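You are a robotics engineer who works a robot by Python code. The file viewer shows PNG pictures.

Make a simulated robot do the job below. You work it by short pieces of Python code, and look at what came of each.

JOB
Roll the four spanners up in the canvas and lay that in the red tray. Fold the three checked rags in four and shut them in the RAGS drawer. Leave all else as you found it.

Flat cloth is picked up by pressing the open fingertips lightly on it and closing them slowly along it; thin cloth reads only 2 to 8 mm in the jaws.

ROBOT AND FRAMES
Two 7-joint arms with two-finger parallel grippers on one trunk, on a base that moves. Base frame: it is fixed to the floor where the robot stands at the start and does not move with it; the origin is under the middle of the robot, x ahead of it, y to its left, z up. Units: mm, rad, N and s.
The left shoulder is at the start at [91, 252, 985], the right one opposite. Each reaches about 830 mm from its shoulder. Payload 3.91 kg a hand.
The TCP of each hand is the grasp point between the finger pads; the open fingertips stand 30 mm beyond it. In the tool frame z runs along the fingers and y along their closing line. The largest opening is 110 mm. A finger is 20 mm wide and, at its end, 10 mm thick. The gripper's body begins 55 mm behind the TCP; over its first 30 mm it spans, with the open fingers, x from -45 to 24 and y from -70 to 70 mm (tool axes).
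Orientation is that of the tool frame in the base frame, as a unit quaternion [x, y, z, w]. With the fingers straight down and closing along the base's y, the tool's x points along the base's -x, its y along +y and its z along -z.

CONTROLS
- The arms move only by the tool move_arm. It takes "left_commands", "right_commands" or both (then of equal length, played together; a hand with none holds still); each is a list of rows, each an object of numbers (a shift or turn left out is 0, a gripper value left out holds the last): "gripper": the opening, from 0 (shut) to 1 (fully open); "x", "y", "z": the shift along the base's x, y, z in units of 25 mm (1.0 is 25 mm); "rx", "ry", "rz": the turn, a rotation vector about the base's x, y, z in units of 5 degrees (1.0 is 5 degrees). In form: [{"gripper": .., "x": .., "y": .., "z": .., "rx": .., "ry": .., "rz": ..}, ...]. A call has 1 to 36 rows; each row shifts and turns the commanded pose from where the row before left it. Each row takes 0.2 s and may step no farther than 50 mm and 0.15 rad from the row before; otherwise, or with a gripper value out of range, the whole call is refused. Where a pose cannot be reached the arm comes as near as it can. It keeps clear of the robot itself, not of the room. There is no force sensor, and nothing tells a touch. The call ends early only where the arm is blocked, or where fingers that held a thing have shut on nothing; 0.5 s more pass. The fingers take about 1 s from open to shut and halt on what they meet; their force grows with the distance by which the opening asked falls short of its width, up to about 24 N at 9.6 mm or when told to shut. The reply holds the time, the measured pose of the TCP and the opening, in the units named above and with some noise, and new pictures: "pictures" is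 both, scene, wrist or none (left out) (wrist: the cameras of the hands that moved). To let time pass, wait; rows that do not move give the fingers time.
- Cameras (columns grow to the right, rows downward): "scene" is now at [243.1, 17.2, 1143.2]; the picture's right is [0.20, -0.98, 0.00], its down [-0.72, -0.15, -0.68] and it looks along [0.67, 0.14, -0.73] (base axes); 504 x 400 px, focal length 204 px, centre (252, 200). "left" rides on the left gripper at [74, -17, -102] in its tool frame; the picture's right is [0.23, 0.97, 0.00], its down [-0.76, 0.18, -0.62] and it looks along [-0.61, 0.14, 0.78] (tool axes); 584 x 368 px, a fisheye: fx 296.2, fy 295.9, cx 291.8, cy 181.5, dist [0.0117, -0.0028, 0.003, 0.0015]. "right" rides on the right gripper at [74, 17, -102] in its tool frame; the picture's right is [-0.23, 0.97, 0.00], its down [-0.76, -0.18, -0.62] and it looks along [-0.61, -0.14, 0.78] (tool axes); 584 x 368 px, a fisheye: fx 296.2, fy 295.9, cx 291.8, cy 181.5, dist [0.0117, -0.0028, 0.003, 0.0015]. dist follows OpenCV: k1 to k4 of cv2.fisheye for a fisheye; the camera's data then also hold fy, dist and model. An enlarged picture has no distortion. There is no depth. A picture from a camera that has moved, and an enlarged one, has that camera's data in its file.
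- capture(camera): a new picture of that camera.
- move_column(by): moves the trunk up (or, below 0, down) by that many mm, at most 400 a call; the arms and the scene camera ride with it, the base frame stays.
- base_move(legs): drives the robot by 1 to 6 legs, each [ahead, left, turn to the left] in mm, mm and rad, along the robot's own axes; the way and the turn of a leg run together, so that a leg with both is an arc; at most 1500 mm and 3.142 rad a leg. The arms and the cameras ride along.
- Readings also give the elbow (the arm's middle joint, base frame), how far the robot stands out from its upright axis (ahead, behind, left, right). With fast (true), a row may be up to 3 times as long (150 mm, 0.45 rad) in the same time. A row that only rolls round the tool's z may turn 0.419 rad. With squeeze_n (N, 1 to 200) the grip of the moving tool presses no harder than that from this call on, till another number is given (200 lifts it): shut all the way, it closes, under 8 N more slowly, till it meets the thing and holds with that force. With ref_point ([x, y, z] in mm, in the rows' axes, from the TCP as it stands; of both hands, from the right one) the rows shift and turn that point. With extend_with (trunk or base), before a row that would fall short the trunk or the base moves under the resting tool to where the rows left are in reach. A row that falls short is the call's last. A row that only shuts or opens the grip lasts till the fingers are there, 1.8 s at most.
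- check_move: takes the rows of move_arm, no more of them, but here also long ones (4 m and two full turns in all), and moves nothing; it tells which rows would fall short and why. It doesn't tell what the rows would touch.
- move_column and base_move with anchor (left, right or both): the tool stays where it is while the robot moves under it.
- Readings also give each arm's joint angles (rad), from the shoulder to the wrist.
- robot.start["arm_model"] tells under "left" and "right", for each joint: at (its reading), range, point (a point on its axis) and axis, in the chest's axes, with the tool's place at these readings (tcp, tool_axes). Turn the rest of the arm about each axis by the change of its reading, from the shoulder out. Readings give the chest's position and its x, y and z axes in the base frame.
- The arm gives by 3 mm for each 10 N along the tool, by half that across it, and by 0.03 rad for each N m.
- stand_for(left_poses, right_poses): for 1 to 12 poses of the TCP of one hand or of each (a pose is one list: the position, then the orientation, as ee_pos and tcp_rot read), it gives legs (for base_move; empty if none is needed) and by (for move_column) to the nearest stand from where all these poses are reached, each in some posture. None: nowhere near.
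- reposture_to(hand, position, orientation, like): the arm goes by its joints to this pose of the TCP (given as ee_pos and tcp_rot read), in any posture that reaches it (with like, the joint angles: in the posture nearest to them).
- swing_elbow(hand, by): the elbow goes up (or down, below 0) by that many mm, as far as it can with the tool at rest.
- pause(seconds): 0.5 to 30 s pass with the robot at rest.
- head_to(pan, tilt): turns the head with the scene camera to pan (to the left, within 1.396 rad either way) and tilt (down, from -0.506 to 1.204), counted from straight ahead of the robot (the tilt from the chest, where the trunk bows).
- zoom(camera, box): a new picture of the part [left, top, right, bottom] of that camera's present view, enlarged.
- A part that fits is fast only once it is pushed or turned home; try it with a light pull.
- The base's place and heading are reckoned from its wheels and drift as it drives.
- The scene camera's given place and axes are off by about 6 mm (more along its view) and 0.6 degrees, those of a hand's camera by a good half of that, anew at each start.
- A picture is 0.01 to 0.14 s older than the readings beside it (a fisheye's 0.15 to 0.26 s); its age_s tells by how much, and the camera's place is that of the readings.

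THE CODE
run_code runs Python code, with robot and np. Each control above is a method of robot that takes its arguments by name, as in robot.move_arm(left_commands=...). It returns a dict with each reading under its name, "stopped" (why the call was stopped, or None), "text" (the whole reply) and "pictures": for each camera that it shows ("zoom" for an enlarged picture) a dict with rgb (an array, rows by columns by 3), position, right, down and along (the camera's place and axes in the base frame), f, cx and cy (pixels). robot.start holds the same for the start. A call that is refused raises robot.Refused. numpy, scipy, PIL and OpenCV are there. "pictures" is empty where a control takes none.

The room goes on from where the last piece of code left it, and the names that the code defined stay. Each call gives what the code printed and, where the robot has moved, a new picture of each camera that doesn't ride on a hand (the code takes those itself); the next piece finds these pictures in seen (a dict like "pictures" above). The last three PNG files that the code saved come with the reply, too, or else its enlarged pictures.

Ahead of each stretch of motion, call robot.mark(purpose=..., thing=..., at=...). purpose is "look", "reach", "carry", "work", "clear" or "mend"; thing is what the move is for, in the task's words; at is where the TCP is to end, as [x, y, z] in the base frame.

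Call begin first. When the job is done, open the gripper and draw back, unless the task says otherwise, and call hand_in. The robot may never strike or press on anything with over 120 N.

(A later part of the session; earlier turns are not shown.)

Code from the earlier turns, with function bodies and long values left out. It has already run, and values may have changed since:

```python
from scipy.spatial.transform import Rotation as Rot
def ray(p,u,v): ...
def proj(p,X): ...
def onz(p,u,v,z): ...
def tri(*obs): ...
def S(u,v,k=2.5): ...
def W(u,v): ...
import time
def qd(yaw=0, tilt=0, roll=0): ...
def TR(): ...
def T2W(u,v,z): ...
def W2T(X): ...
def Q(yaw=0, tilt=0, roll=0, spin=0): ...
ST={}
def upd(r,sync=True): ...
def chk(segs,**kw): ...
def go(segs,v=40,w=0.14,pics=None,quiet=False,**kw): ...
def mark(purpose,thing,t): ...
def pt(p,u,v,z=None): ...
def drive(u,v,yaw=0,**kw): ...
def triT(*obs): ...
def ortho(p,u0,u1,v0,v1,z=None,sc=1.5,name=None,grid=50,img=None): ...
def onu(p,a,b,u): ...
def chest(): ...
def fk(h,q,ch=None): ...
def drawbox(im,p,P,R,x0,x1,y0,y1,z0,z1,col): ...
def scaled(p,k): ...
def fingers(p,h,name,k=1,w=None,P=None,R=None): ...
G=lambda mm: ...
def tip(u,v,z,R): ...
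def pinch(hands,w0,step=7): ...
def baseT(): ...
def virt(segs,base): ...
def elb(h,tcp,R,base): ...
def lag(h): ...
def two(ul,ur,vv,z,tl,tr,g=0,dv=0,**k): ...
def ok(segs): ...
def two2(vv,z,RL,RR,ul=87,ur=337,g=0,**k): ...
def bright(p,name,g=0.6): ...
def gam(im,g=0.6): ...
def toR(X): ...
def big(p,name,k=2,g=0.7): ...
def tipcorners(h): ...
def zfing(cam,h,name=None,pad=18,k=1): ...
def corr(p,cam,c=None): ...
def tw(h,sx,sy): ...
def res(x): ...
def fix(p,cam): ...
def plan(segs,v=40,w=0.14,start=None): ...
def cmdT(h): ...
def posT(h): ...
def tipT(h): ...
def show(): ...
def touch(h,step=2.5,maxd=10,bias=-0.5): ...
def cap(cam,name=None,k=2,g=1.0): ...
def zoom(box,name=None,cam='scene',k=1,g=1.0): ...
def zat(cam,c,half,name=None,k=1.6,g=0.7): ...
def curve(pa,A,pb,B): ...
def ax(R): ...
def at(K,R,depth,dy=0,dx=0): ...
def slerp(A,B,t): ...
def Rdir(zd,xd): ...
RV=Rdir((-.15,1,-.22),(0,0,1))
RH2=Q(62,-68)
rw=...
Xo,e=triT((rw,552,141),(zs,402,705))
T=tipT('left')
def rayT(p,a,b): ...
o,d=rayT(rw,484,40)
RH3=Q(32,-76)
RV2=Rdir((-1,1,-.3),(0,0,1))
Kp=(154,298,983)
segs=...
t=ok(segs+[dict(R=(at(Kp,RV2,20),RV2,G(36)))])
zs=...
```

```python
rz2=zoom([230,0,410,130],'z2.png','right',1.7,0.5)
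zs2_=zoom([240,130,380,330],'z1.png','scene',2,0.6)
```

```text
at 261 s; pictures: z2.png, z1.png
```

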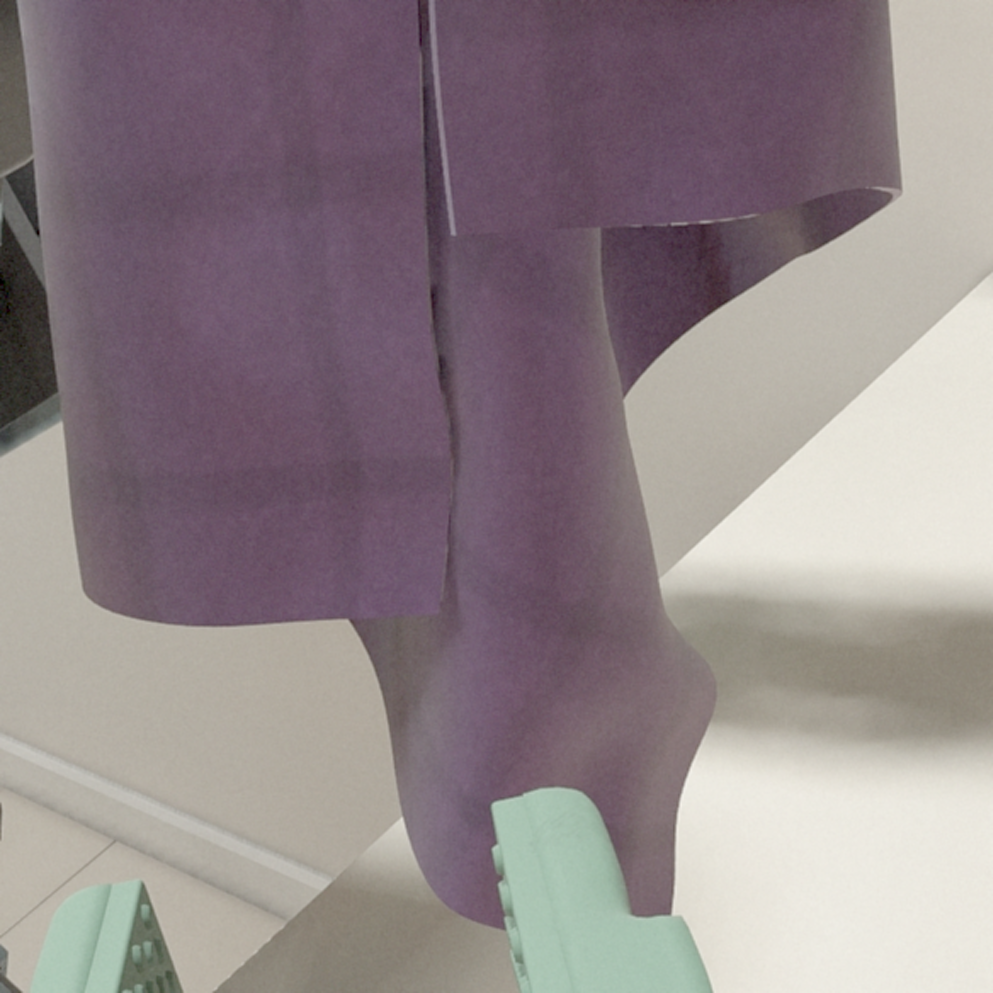

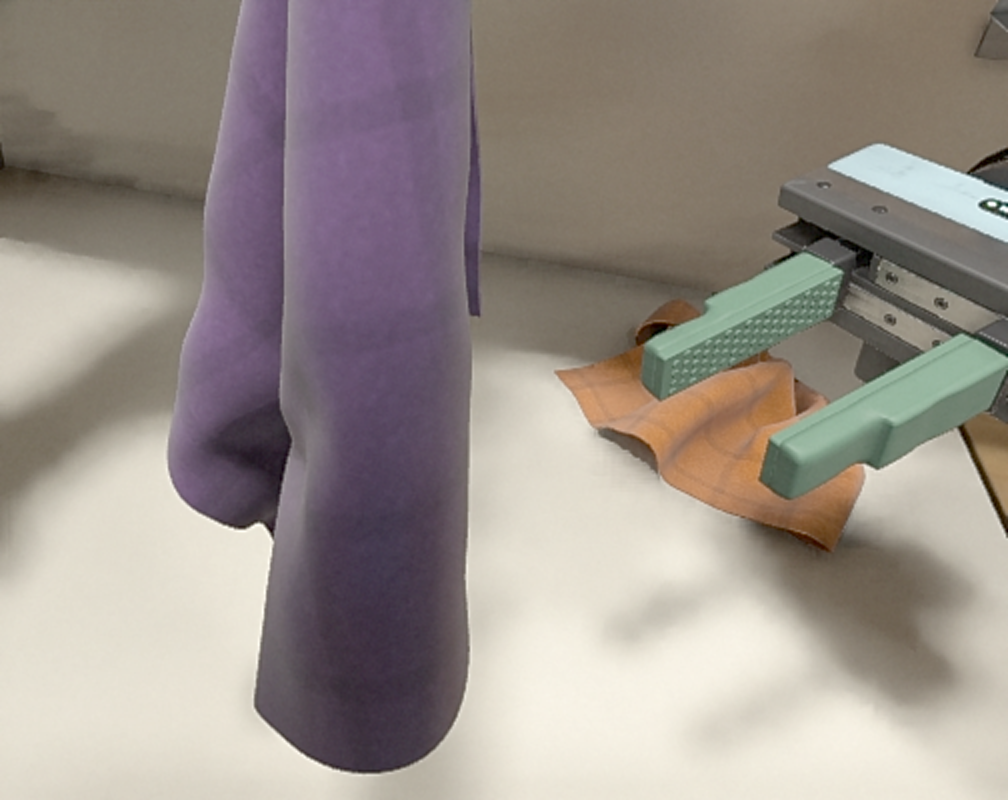

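```python
K,e=triT((rz2,455,236),(zs2_,482,317)); T=tipT('left'); print('corner',K,e,'len',np.linalg.norm(K-T))
curve(rz2,[(432,5),(444,120)],zs2_,[(482,317),(481,160),(473,100)])
for px in ((600,228),(750,215),(900,190)):
    o,d=rayT(rz2,*px); print(px,[(o+d*(zz-o[2])/d[2]).round() for zz in (K[2]+0,K[2]-10,K[2]-20)])
o,d=rayT(rz2,441,613); print('low corner',[((o+d*t).round(),np.linalg.norm(o+d*t-T).round()) for t in (220,240,260,280)])
```

```text
corner [ 180.2  308.2 1040.8] [0.7, 0.7] len 203.1631396587659
(432, 5) [482. 245.] [ 179.7  310.8 1062.7] 0.0
(444, 120) [482. 278.] [ 180.3  309.5 1052.5] 0.1
(600, 228) [array([ 197.,  314., 1041.]), array([ 180.,  338., 1031.]), array([ 163.,  361., 1021.])]
(750, 215) [array([ 213.,  320., 1041.]), array([ 198.,  344., 1031.]), array([ 184.,  368., 1021.])]
(900, 190) [array([ 226.,  327., 1041.]), array([ 213.,  353., 1031.]), array([ 201.,  378., 1021.])]
low corner [(array([170., 307., 990.]), np.float64(253.0)), (array([158., 319., 980.]), np.float64(262.0)), (array([146., 331., 970.]), np.float64(272.0)), (array([134., 344., 960.]), np.float64(283.0))]
at 261 s; pictures: none, as the robot has not moved
```

```python
RG=Rdir((np.cos(np.radians(75)),np.sin(np.radians(75)),-.2),(0,0,1)); print(ax(RG).round(2))
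Kc=np.array(K)+[0,0,5]
segs=[dict(R=(at(Kc,RG,-38,4),RG,G(22)),v=20)]
t=ok(segs+[dict(R=(at(Kc,RG,16,4),RG,G(22)))]); print(t)
if t.startswith('every'):
    mark('reach','purple rag second corner',at(Kc,RG,16,4)); go(segs); time.sleep(1)
    rz3=zat('right',K,55,'z2.png',1.6,0.5); zs3=zat('scene',K,70,'z1.png',1.6,0.6)
```

```text
[[ 0.05  0.19  0.98]
 [ 0.97 -0.26 -0.  ]
 [ 0.25  0.95 -0.2 ]]
every row is in reach
t 263.9  base [-267.8  247.8   -1. ] out [670.0, 320.0, 410.0, 550.0]
  left tip [ 165.   340.  1240.3] err [-0.   0.1  0.1] w 2.2 elbow [ 123.  581. 1121.] q [2.599, 0.342, -1.239, 0.895, 0.021, 2.012, -1.03]
  right tip [ 172.8  271.1 1053.8] err [-1.6 -0.1  0.5] w 21.6 elbow [  12. -226. 1150.] q [2.953, 0.798, -2.023, 2.297, 2.142, 0.035, 3.033]
at 265 s; pictures: scene, z2.png, z1.png
```

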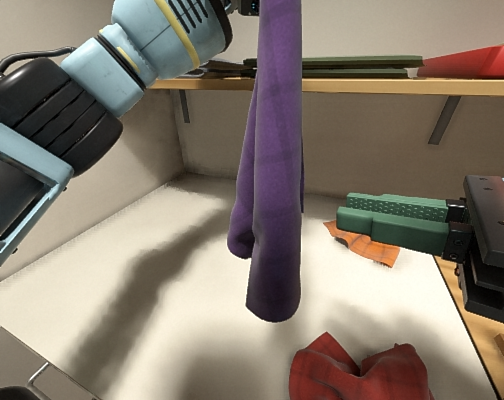

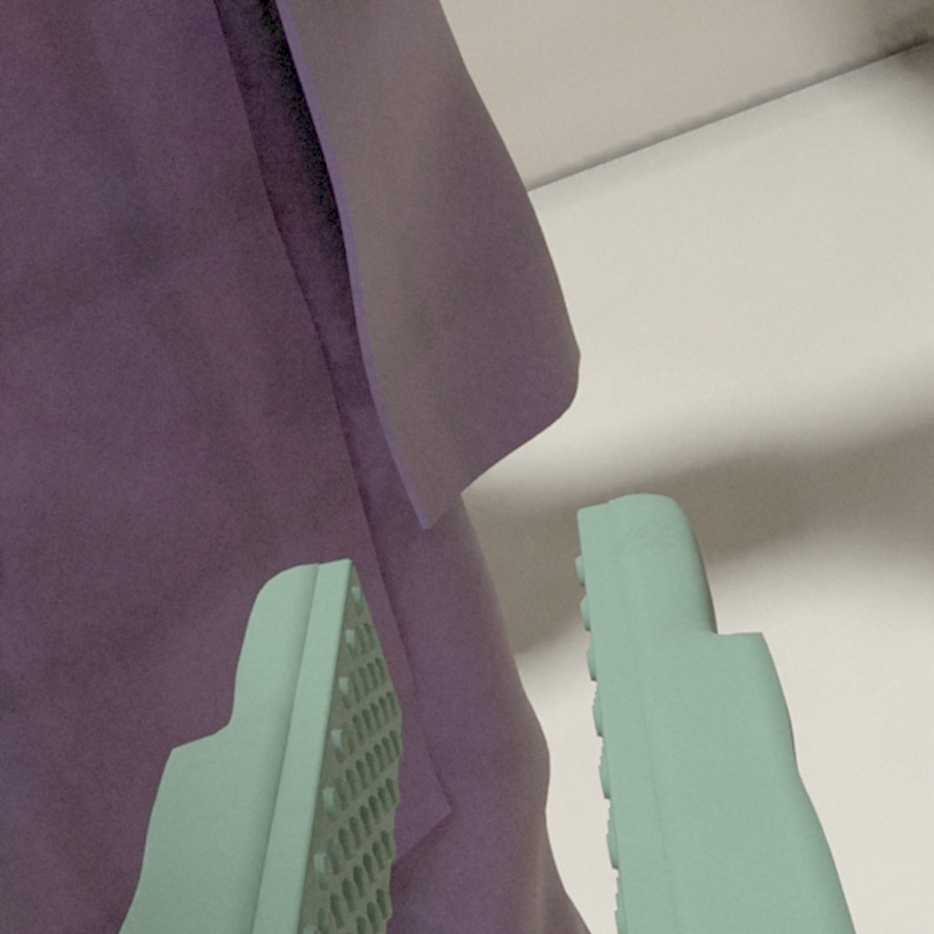

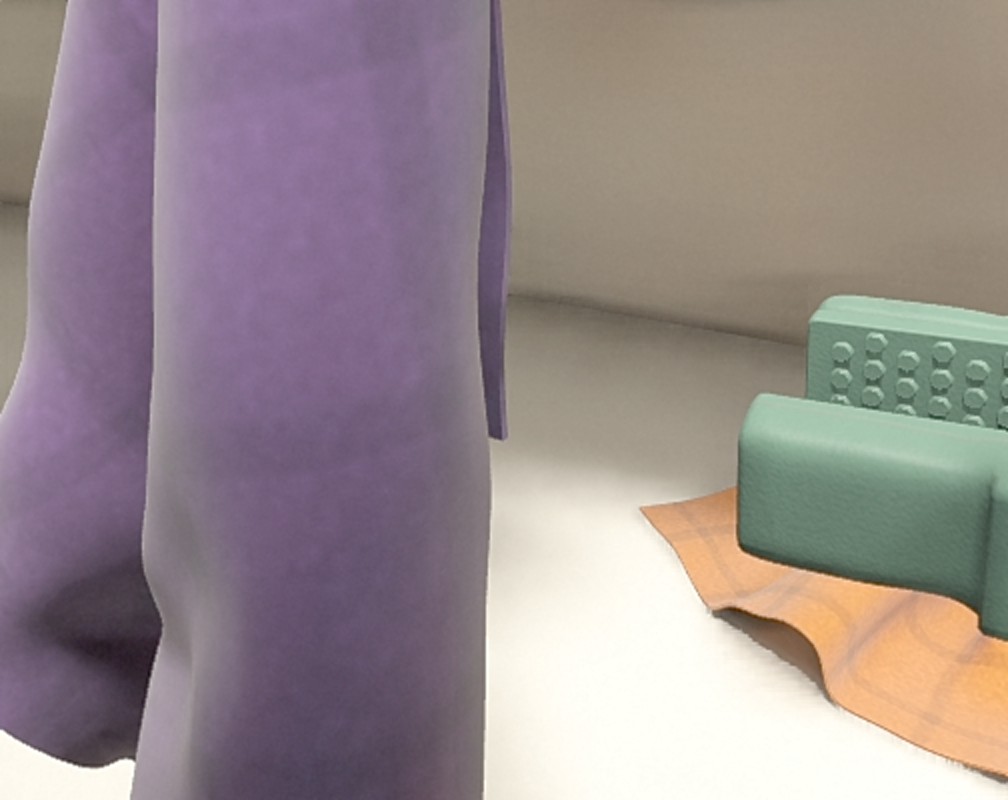

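```python
K,e=triT((rz3,427,528),(zs3,506,438)); print(K,e,'low corner',triT((rz3,453,812),(rz2,441,613)))
Kc=np.array(K)+[0,0,5]
segs=[dict(R=(at(Kc,RG,-6,6),RG,G(22)),v=14),dict(R=(at(Kc,RG,15,6),RG,G(22)),v=10)]
t=ok(segs); print(t)
if t.startswith('every'):
    go(segs,quiet=True)
    rz4=zat('right',K,45,'z2.png',1.3,0.5)
```

```text
[ 173.4  307.6 1040. ] [0.9, 0.9] low corner (array([164.6, 311.7, 985.9]), [0.2, 0.2])
every row is in reach
at 267 s; pictures: scene, z2.png
```

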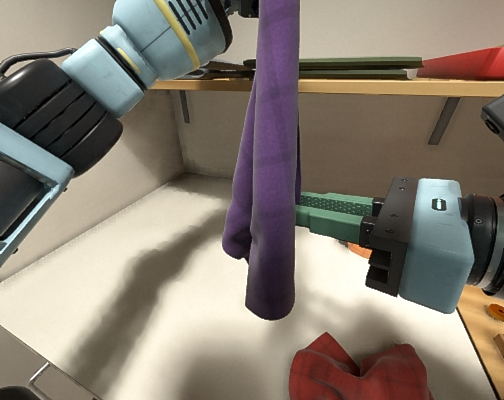

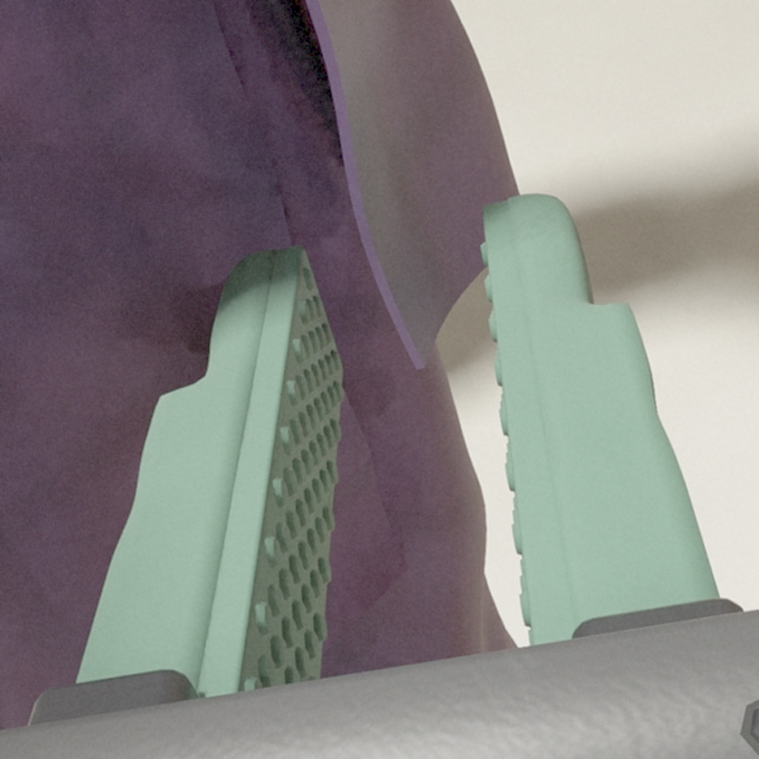

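```python
def intool(h,X): 
    R=Rot.from_quat(ST[h+'_tcp_rot']); return (ax(R)@(np.array(X)-tipT(h))).round(1)
Kn=pt(rz4,421,367,1040.3); print(Kn,'in tool (from tips)',intool('right',Kn))
dep=-intool('right',Kn)[2]
if dep<11:
    p=cmdT('right')+ax(RG)[2]*min(14-dep,14)
    go([dict(R=(tuple(p),RG,G(22)),v=15)],quiet=True)
    rz4=zat('right',tipT('right'),45,'z2.png',1.3,0.5)
```

```text
[ 178.5  309.1 1040.3] in tool (from tips) [ -3.9   0.1 -10.7]
at 269 s; pictures: scene, z2.png
```

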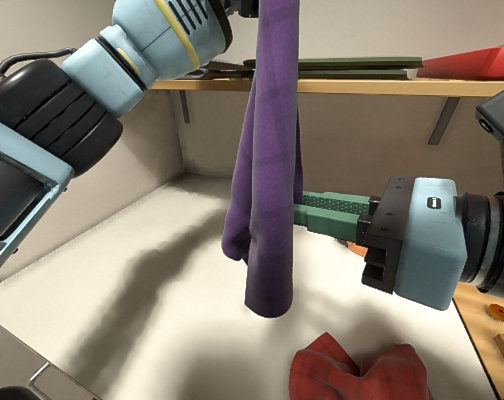

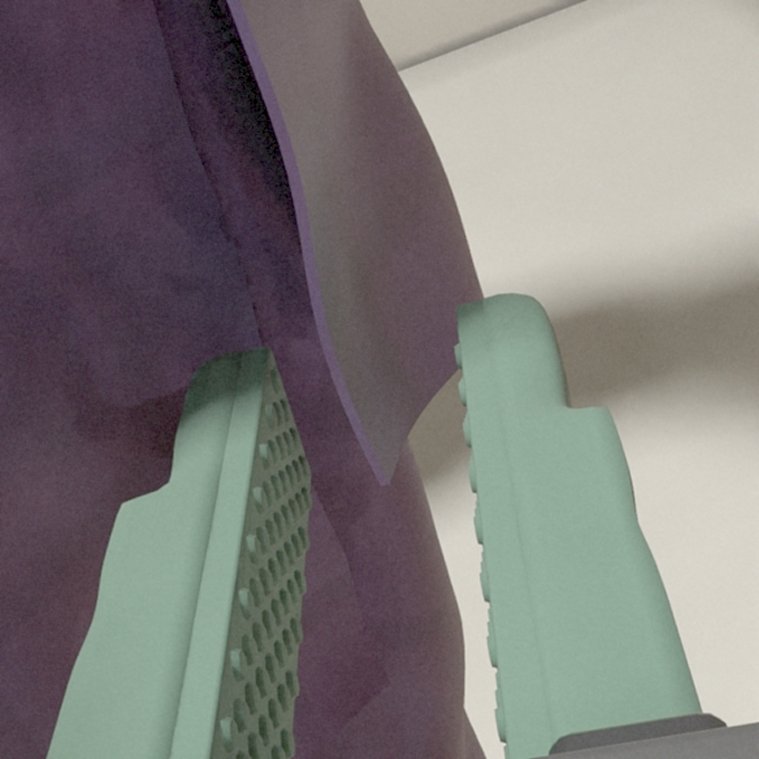

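```python
go([dict(R=(None,None,0))])
def RL_(lean,spin,fwd=0): return Q(0,fwd)*TR().inv()*Q(90,-lean)*Rot.from_euler('z',spin,degrees=True) if False else (TR()*Rot.from_euler('y',-fwd,degrees=True)*TR().inv())*Q(90,-lean)*Rot.from_euler('z',spin,degrees=True)
def RR_(lean,spin,fwd=0): return (TR()*Rot.from_euler('y',-fwd,degrees=True)*TR().inv())*Q(-90,-lean)*Rot.from_euler('z',spin,degrees=True)
def vtx(P,R,d=12): return at(P,R,d)
print(ax(RL_(45,120)).round(2),ax(RR_(50,0)).round(2))
for sp,fw in ((150,0),(120,0),(100,0)):
    La=RL_(62,sp*.45);Lb=RL_(48,sp,fw);Ra=RR_(68,0,0);Rb=RR_(55,0,fw)
    segs=[dict(L=(vtx((190,440,1200),La),La,0),R=(vtx((210,315,1060),Ra),Ra,0),v=22),dict(L=(vtx((200,540,1110),Lb),Lb,0),R=(vtx((200,335,1110),Rb),Rb,0),v=22)]
    print(sp,fw,ok(segs))
```

```text
t 270.1  base [-267.7  247.8   -1. ] out [670.0, 320.0, 410.0, 490.0]
  left tip [ 165.1  340.2 1240.4] err [0.1 0.2 0.2] w 2.2 elbow [ 123.  582. 1122.] q [2.595, 0.342, -1.239, 0.899, 0.019, 2.011, -1.033]
  right tip [ 182.3  322.7 1041. ] err [-1.8 -0.7 -0.5] w 1.9 elbow [  42. -170. 1176.] q [2.948, 0.592, -2.059, 2.232, 2.512, 0.183, 2.709]
[[-0.87  0.35 -0.35]
 [ 0.5   0.61 -0.61]
 [-0.   -0.71 -0.71]] [[-0.    0.64  0.77]
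 [ 1.    0.    0.  ]
 [-0.    0.77 -0.64]]
150 0 left hand would fall short: row 11 (row 11: joint 6, 7 at its end (1 is at the shoulder); short by 5.0 mm and 0.052 rad; another posture of the arm reaches the last pose; with extend_with the robot looks for a place from which the rows are in reach)
120 0 every row is in reach
100 0 every row is in reach
at 271 s; pictures: scene
```

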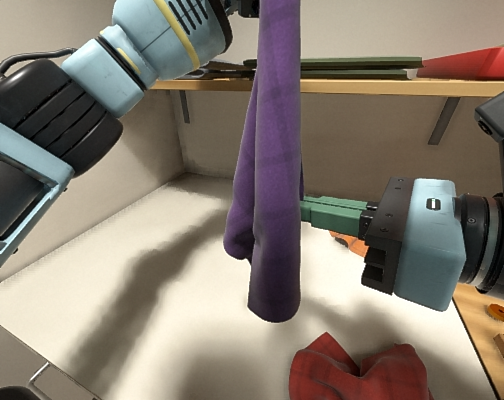

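```python
sp=125
La=RL_(62,sp*.45);Lb=RL_(48,sp,0);Ra=RR_(68,0,0);Rb=RR_(55,0,0)
segs=[dict(L=(vtx((190,440,1200),La),La,0),R=(vtx((210,315,1060),Ra),Ra,0),v=22),dict(L=(vtx((200,540,1110),Lb),Lb,0),R=(vtx((200,335,1110),Rb),Rb,0),v=22)]
t=ok(segs); print(t)
if t.startswith('every'):
    mark('work','purple rag',vtx((200,540,1110),Lb)); go(segs); time.sleep(1.5)
    zs=cap('scene','z1.png',2,0.7); lw=cap('left','l.png',2,0.7); rw=cap('right','r.png',2,0.7)
```

```text
every row is in reach
t 275.3  base [-267.7  247.8   -1. ] out [520.0, 320.0, 610.0, 420.0]
  left tip [ 198.6  529.6 1101.5] err [-1.3 -1.6 -0.3] w 2.0 elbow [  -5.  786. 1039.] q [2.412, 1.112, -1.007, 1.58, -0.749, 1.74, -2.869]
  right tip [ 196.9  346.5 1103.3] err [-3.3  1.6  0.2] w 1.9 elbow [  88. -118. 1154.] q [2.756, 0.428, -1.543, 1.681, 2.393, -0.836, 2.786]
at 278 s; pictures: scene, z1.png, l.png, r.png
```

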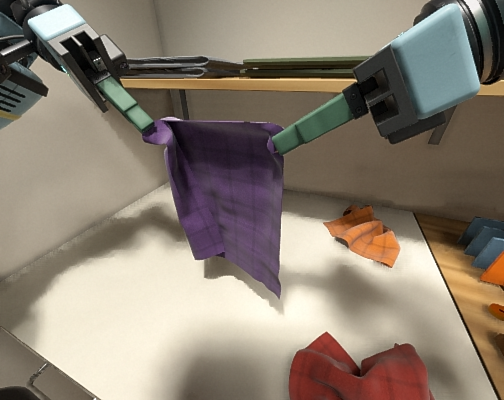

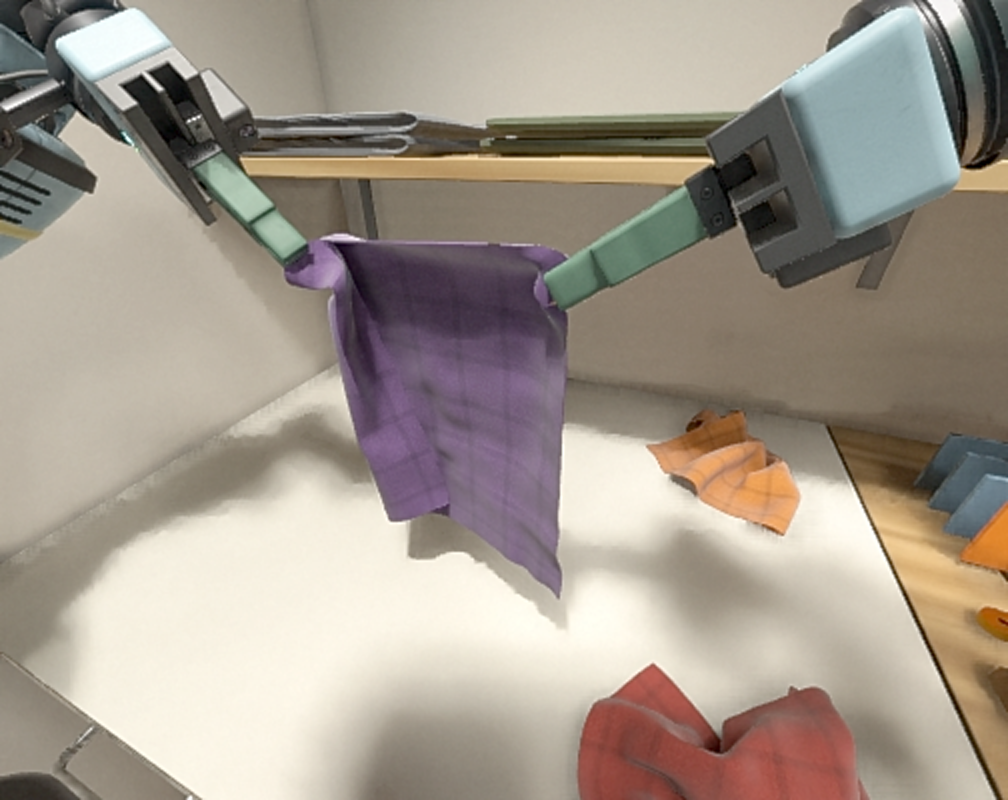

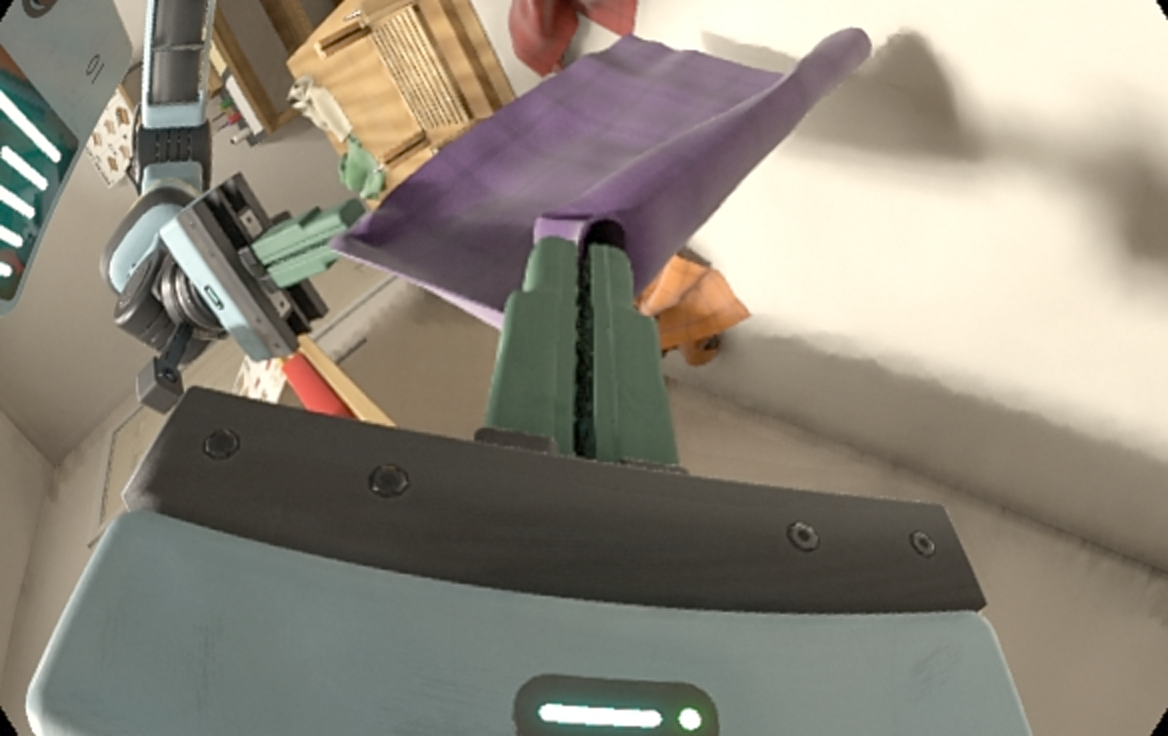

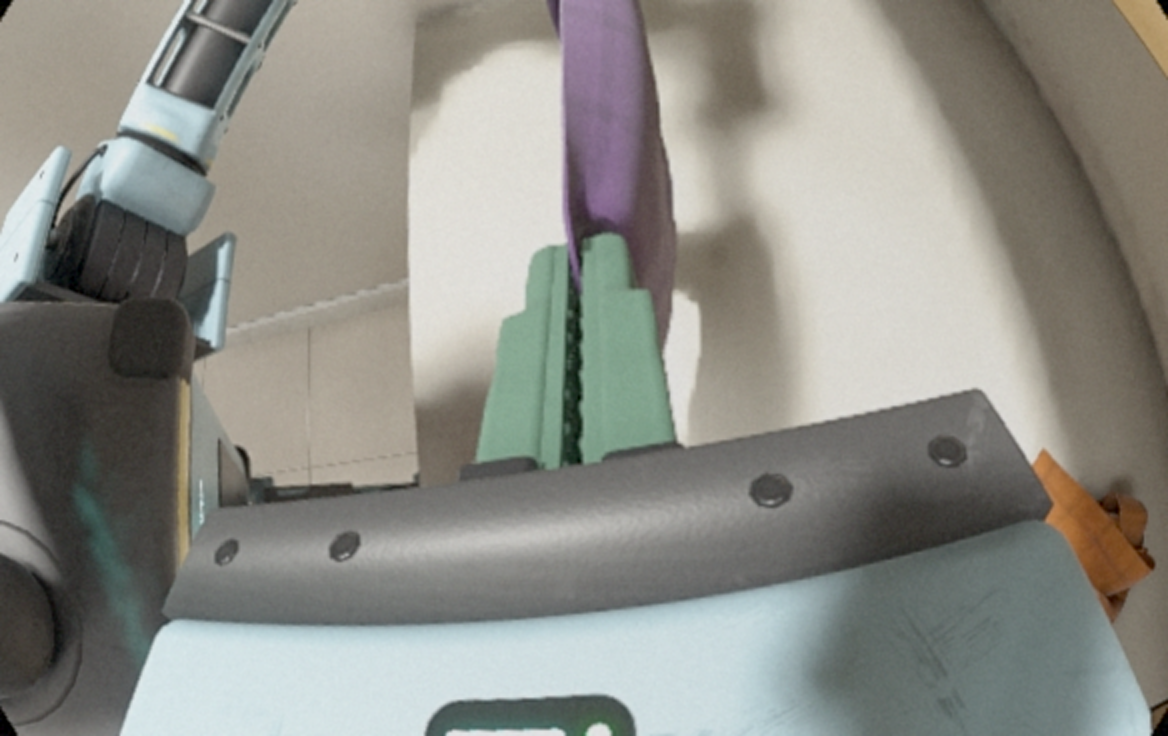

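```python
za=zoom([125,100,205,170],'z1.png','scene',2,0.55); zb=zoom([240,60,360,180],'z2.png','left',1.6,0.5); zc=zoom([140,100,300,310],'z3.png','scene',2,0.6)
```

```text
at 278 s; pictures: z1.png, z2.png, z3.png
```

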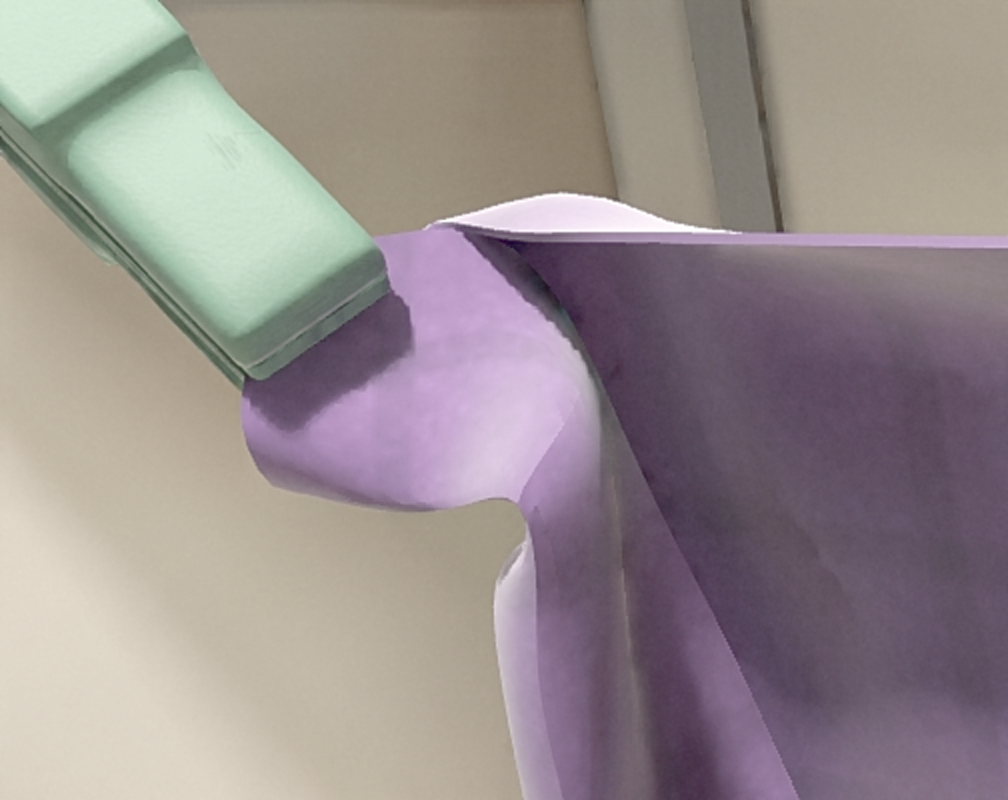

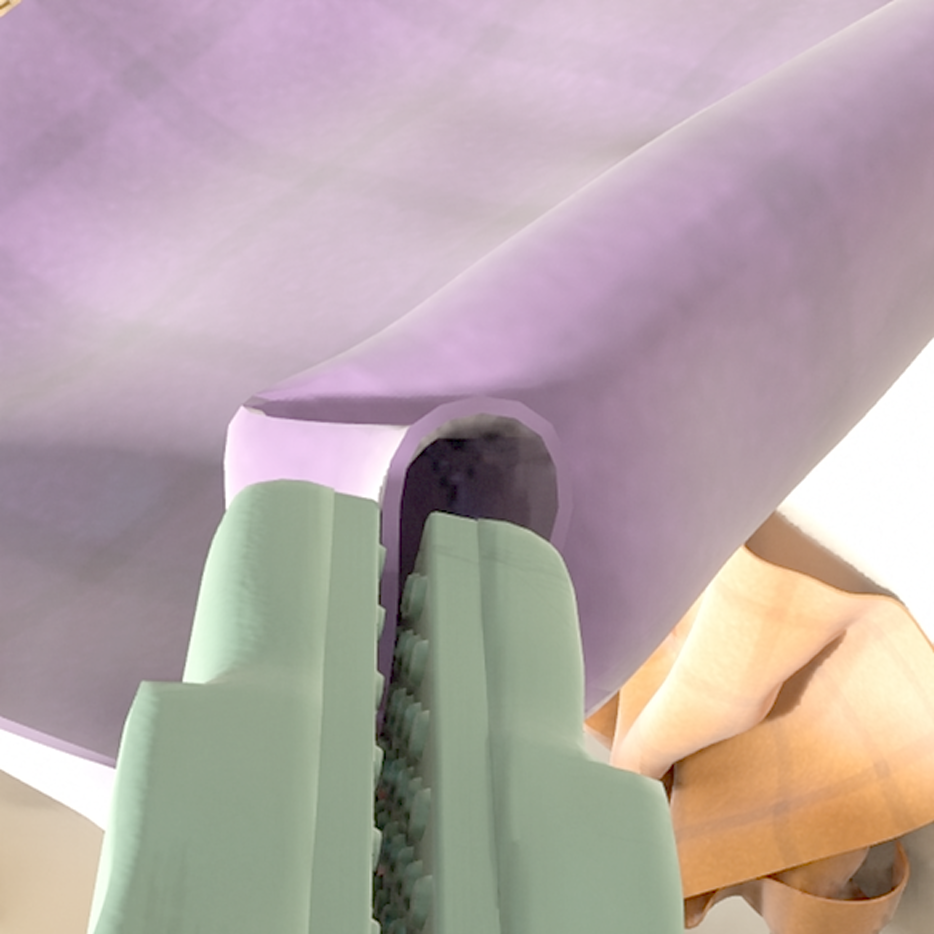

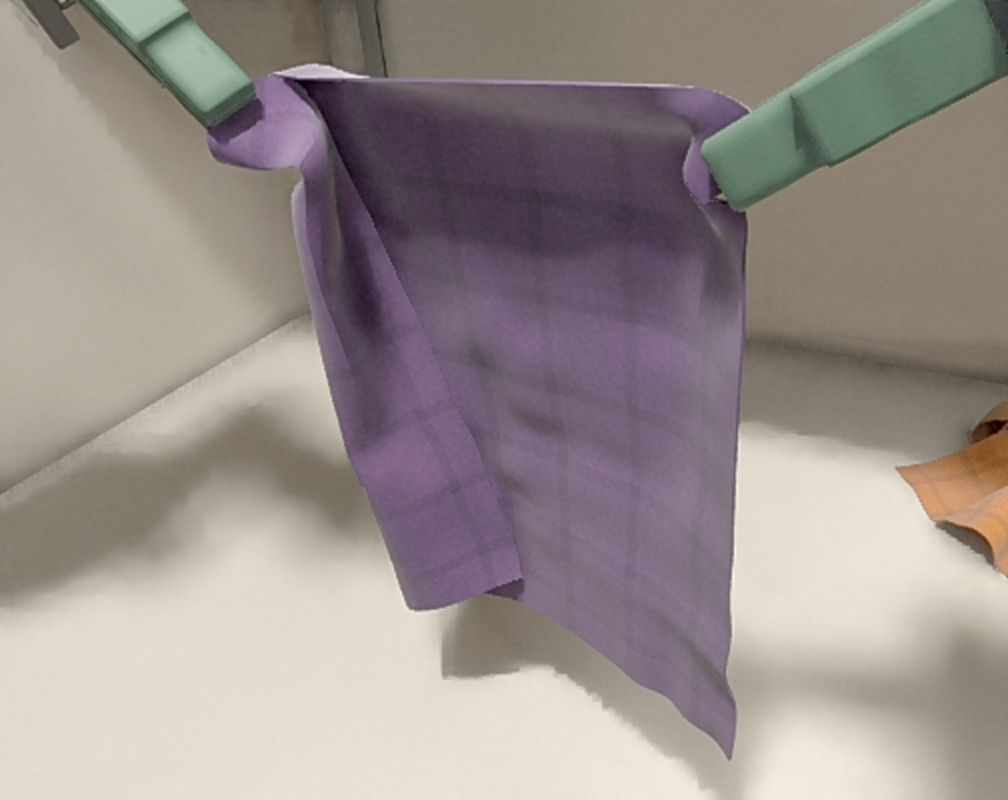

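```python
Lh=RL_(78,0,0)
for fw,ln in ((0,65),(15,65),(0,72)):
    Rc=RR_(ln,0,fw)
    segs=[dict(L=(vtx((200,490,1050),RL_(62,60)),RL_(62,60),0),R=(vtx((200,335,1155),slerp(Rb,Rc,.5)),slerp(Rb,Rc,.5),0),v=22),dict(L=(vtx((200,400,1020),Lh),Lh,0),R=(vtx((200,335,1205),Rc),Rc,0),v=22)]
    t=ok(segs); print(fw,ln,t)
    if t.startswith('every'): break
print(elb('left',vtx((200,450,1020),Lh),Lh,baseT()))
if t.startswith('every'):
    mark('mend','purple rag corner',vtx((200,400,1020),Lh)); go(segs,quiet=True)
    go([dict(L=(None,None,G(34))),dict(L=(at((200,400,1015),Lh,-35),Lh,G(30)),v=15)]); time.sleep(2.3)
    zs=cap('scene','z1.png',2,0.7); lw=cap('left','l.png',2,0.7)
```

```text
0 65 every row is in reach
(411, array([-60., 813.]))
t 283.7  base [-267.7  247.8   -1. ] out [520.0, 320.0, 640.0, 430.0]
  left tip [ 199.1  434.  1022.6] err [-1.  -0.3  0.3] w 30.9 elbow [-53. 813. 995.] q [2.185, 1.304, -1.304, 1.957, -0.332, 0.99, -1.136]
  right tip [ 197.7  345.8 1200.7] err [-2.5 -0.   0.7] w 1.9 elbow [  89. -114. 1154.] q [2.733, 0.412, -1.353, 1.539, 2.417, -0.888, 2.803]
at 287 s; pictures: scene, z1.png, l.png
```

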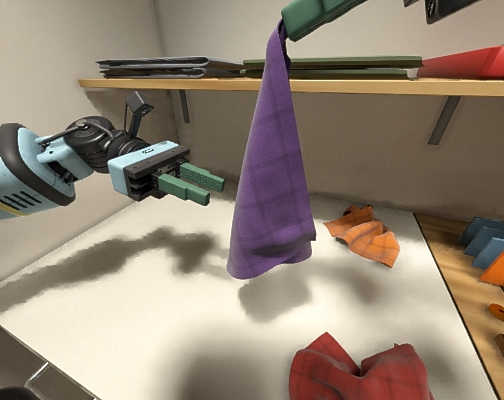

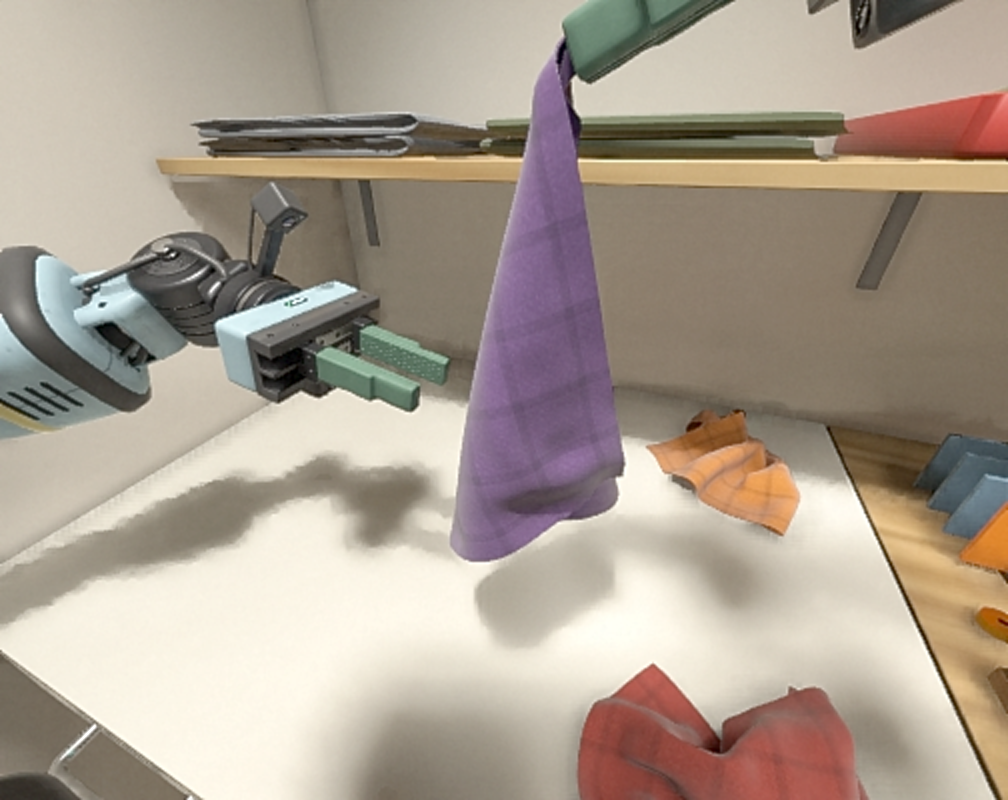

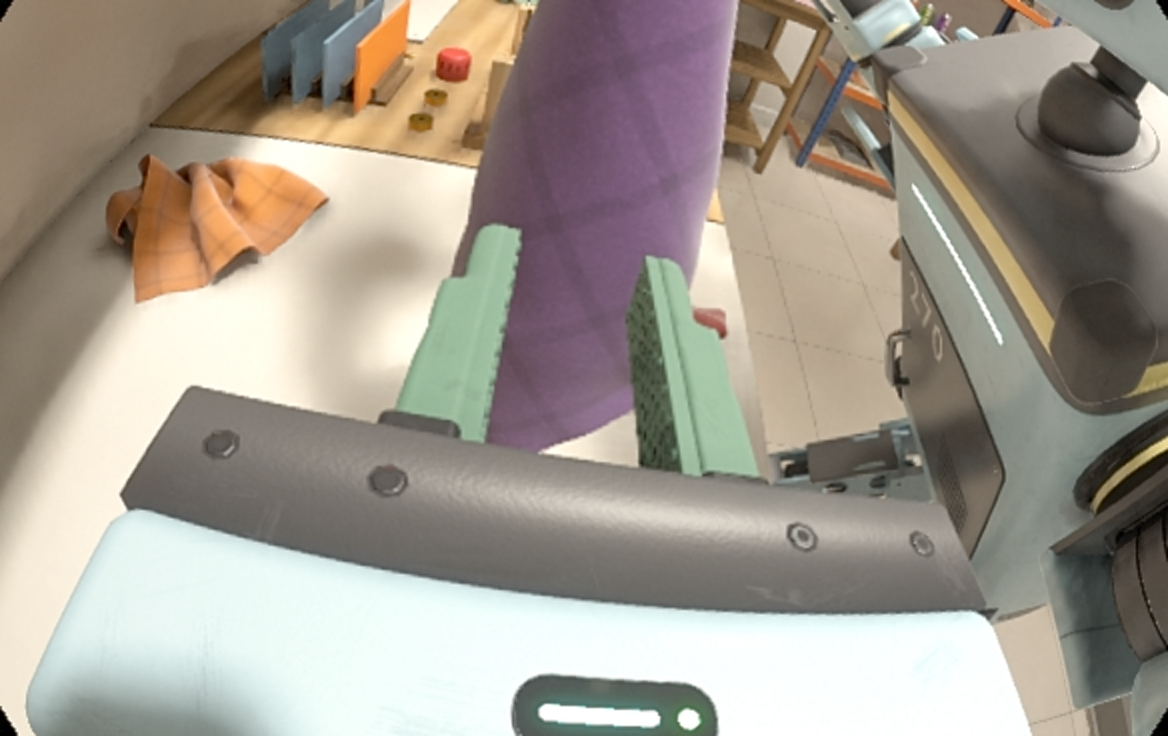

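```python
zc=zoom([215,170,345,290],'z3.png','scene',2,0.6)
def Rh(head,pitch,spin=0):
    h=np.radians(head);p=np.radians(pitch)
    return Rdir((np.cos(h)*np.cos(p),np.sin(h)*np.cos(p),-np.sin(p)),(np.cos(h)*np.sin(p),np.sin(h)*np.sin(p),np.cos(p)))*Rot.from_euler('z',spin,degrees=True)
for P,hd,pi,sp in (((280,270,1200),0,25,0),((290,230,1200),-20,25,0),((270,270,1190),20,45,50),((290,250,1190),10,45,60),((290,250,1190),10,45,0)):
    R=Rh(hd,pi,sp); Rm=slerp(Rc,R,.5)
    print(P,hd,pi,sp,ok([dict(R=(vtx(((200+P[0])/2,(335+P[1])/2,1200),Rm),Rm,0)),dict(R=(vtx(P,R),R,0))])[:170])
```

```text
(280, 270, 1200) 0 25 0 right hand would fall short: row 1, 2 (row 1: joint 1, 7 at its end (1 is at the shoulder); short by 26.0 mm and 0.541 rad; the last pose is in reach with the trunk moved
(290, 230, 1200) -20 25 0 right hand would fall short: row 1, 2 (row 1: joint 1, 7 at its end (1 is at the shoulder); short by 39.0 mm and 0.716 rad; the last pose is in reach with the trunk moved
(270, 270, 1190) 20 45 50 right hand would fall short: row 1, 2 (row 1: joint 1, 7 at its end (1 is at the shoulder); short by 27.0 mm and 0.663 rad; the last pose is in reach with the trunk moved
(290, 250, 1190) 10 45 60 right hand would fall short: row 1, 2, 3, 4 (row 1: joint 1, 7 at its end (1 is at the shoulder); short by 11.0 mm and 0.262 rad; the last pose is in reach with the trunk
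(290, 250, 1190) 10 45 0 right hand would fall short: row 1, 2 (row 1: joint 1, 7 at its end (1 is at the shoulder); short by 31.0 mm and 0.454 rad; the last pose is in reach with the trunk moved
at 290 s; pictures: scene, z3.png
```

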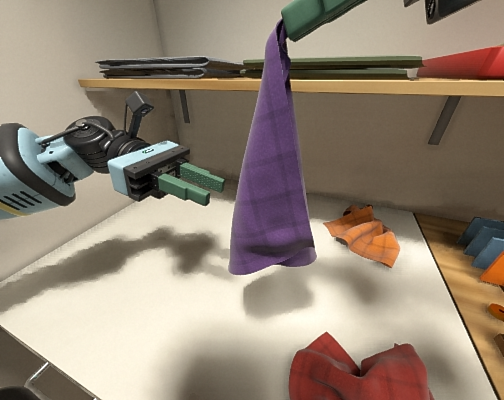

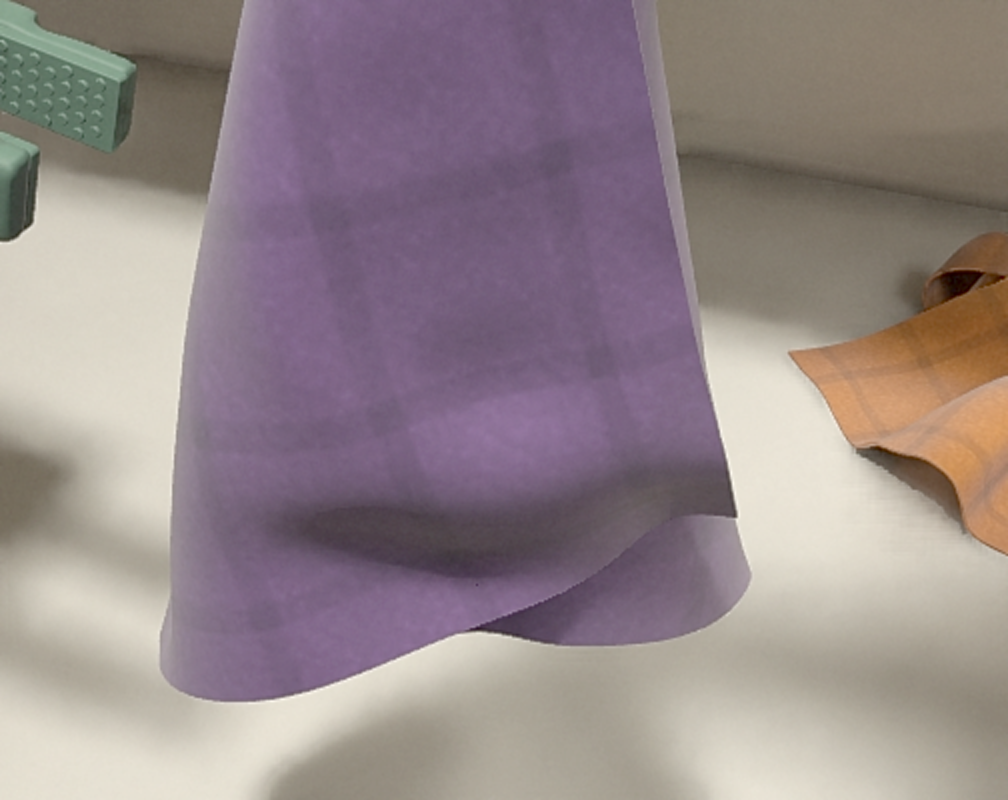

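```python
mark('mend','purple rag corner',(200,335,1190))
r=robot.move_column(by=170,anchor='both'); upd(r); print(r['stopped'],ST['chest position']); show()
for P in ((200,330,1185),(230,300,1185)):
  for ln,sp in ((10,-90),(10,-180),(0,-250)):
    Rm=RR_(25,sp*.35); R=RR_(ln,sp)
    print(P,ln,sp,ok([dict(R=(vtx(P,Rm),Rm,0)),dict(R=(vtx(P,RR_(ln,sp*.7)),RR_(ln,sp*.7),0)),dict(R=(vtx(P,R),R,0))])[:150])
```

```text
None [462.7, 99.3, 1161.9]
t 293.1  base [-267.7  247.8   -1. ] out [520.0, 280.0, 620.0, 450.0]
  left tip [ 199.2  434.  1021.7] err [0. 0. 0.] w 30.9 elbow [ -62.  802. 1122.] q [1.782, 1.227, -1.55, 1.831, -0.262, 0.93, -1.623]
  right tip [ 198.4  345.4 1199.7] err [0. 0. 0.] w 1.9 elbow [  81. -141. 1245.] q [2.311, 0.499, -1.539, 1.775, 2.318, -0.616, 2.644]
(200, 330, 1185) 10 -90 every row is in reach
(200, 330, 1185) 10 -180 every row is in reach
(200, 330, 1185) 0 -250 every row is in reach
(230, 300, 1185) 10 -90 every row is in reach
(230, 300, 1185) 10 -180 every row is in reach
(230, 300, 1185) 0 -250 every row is in reach
at 294 s; pictures: scene
```

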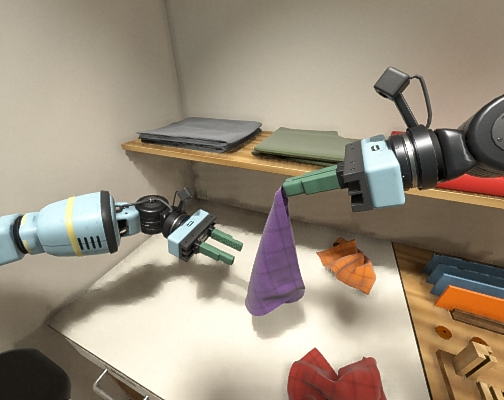

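```python
show()
pS=cap('scene','s.png',2,0.8)
pL=cap('left','l.png',2,0.8)
pR=cap('right','r.png',2,0.8)
```

```text
t 293.1  base [-267.7  247.8   -1. ] out [520.0, 280.0, 620.0, 450.0]
  left tip [ 199.2  434.  1021.7] err [0. 0. 0.] w 30.9 elbow [ -62.  802. 1122.] q [1.782, 1.227, -1.55, 1.831, -0.262, 0.93, -1.623]
  right tip [ 198.4  345.4 1199.7] err [0. 0. 0.] w 1.9 elbow [  81. -141. 1245.] q [2.311, 0.499, -1.539, 1.775, 2.318, -0.616, 2.644]
at 294 s; pictures: s.png, l.png, r.png
```

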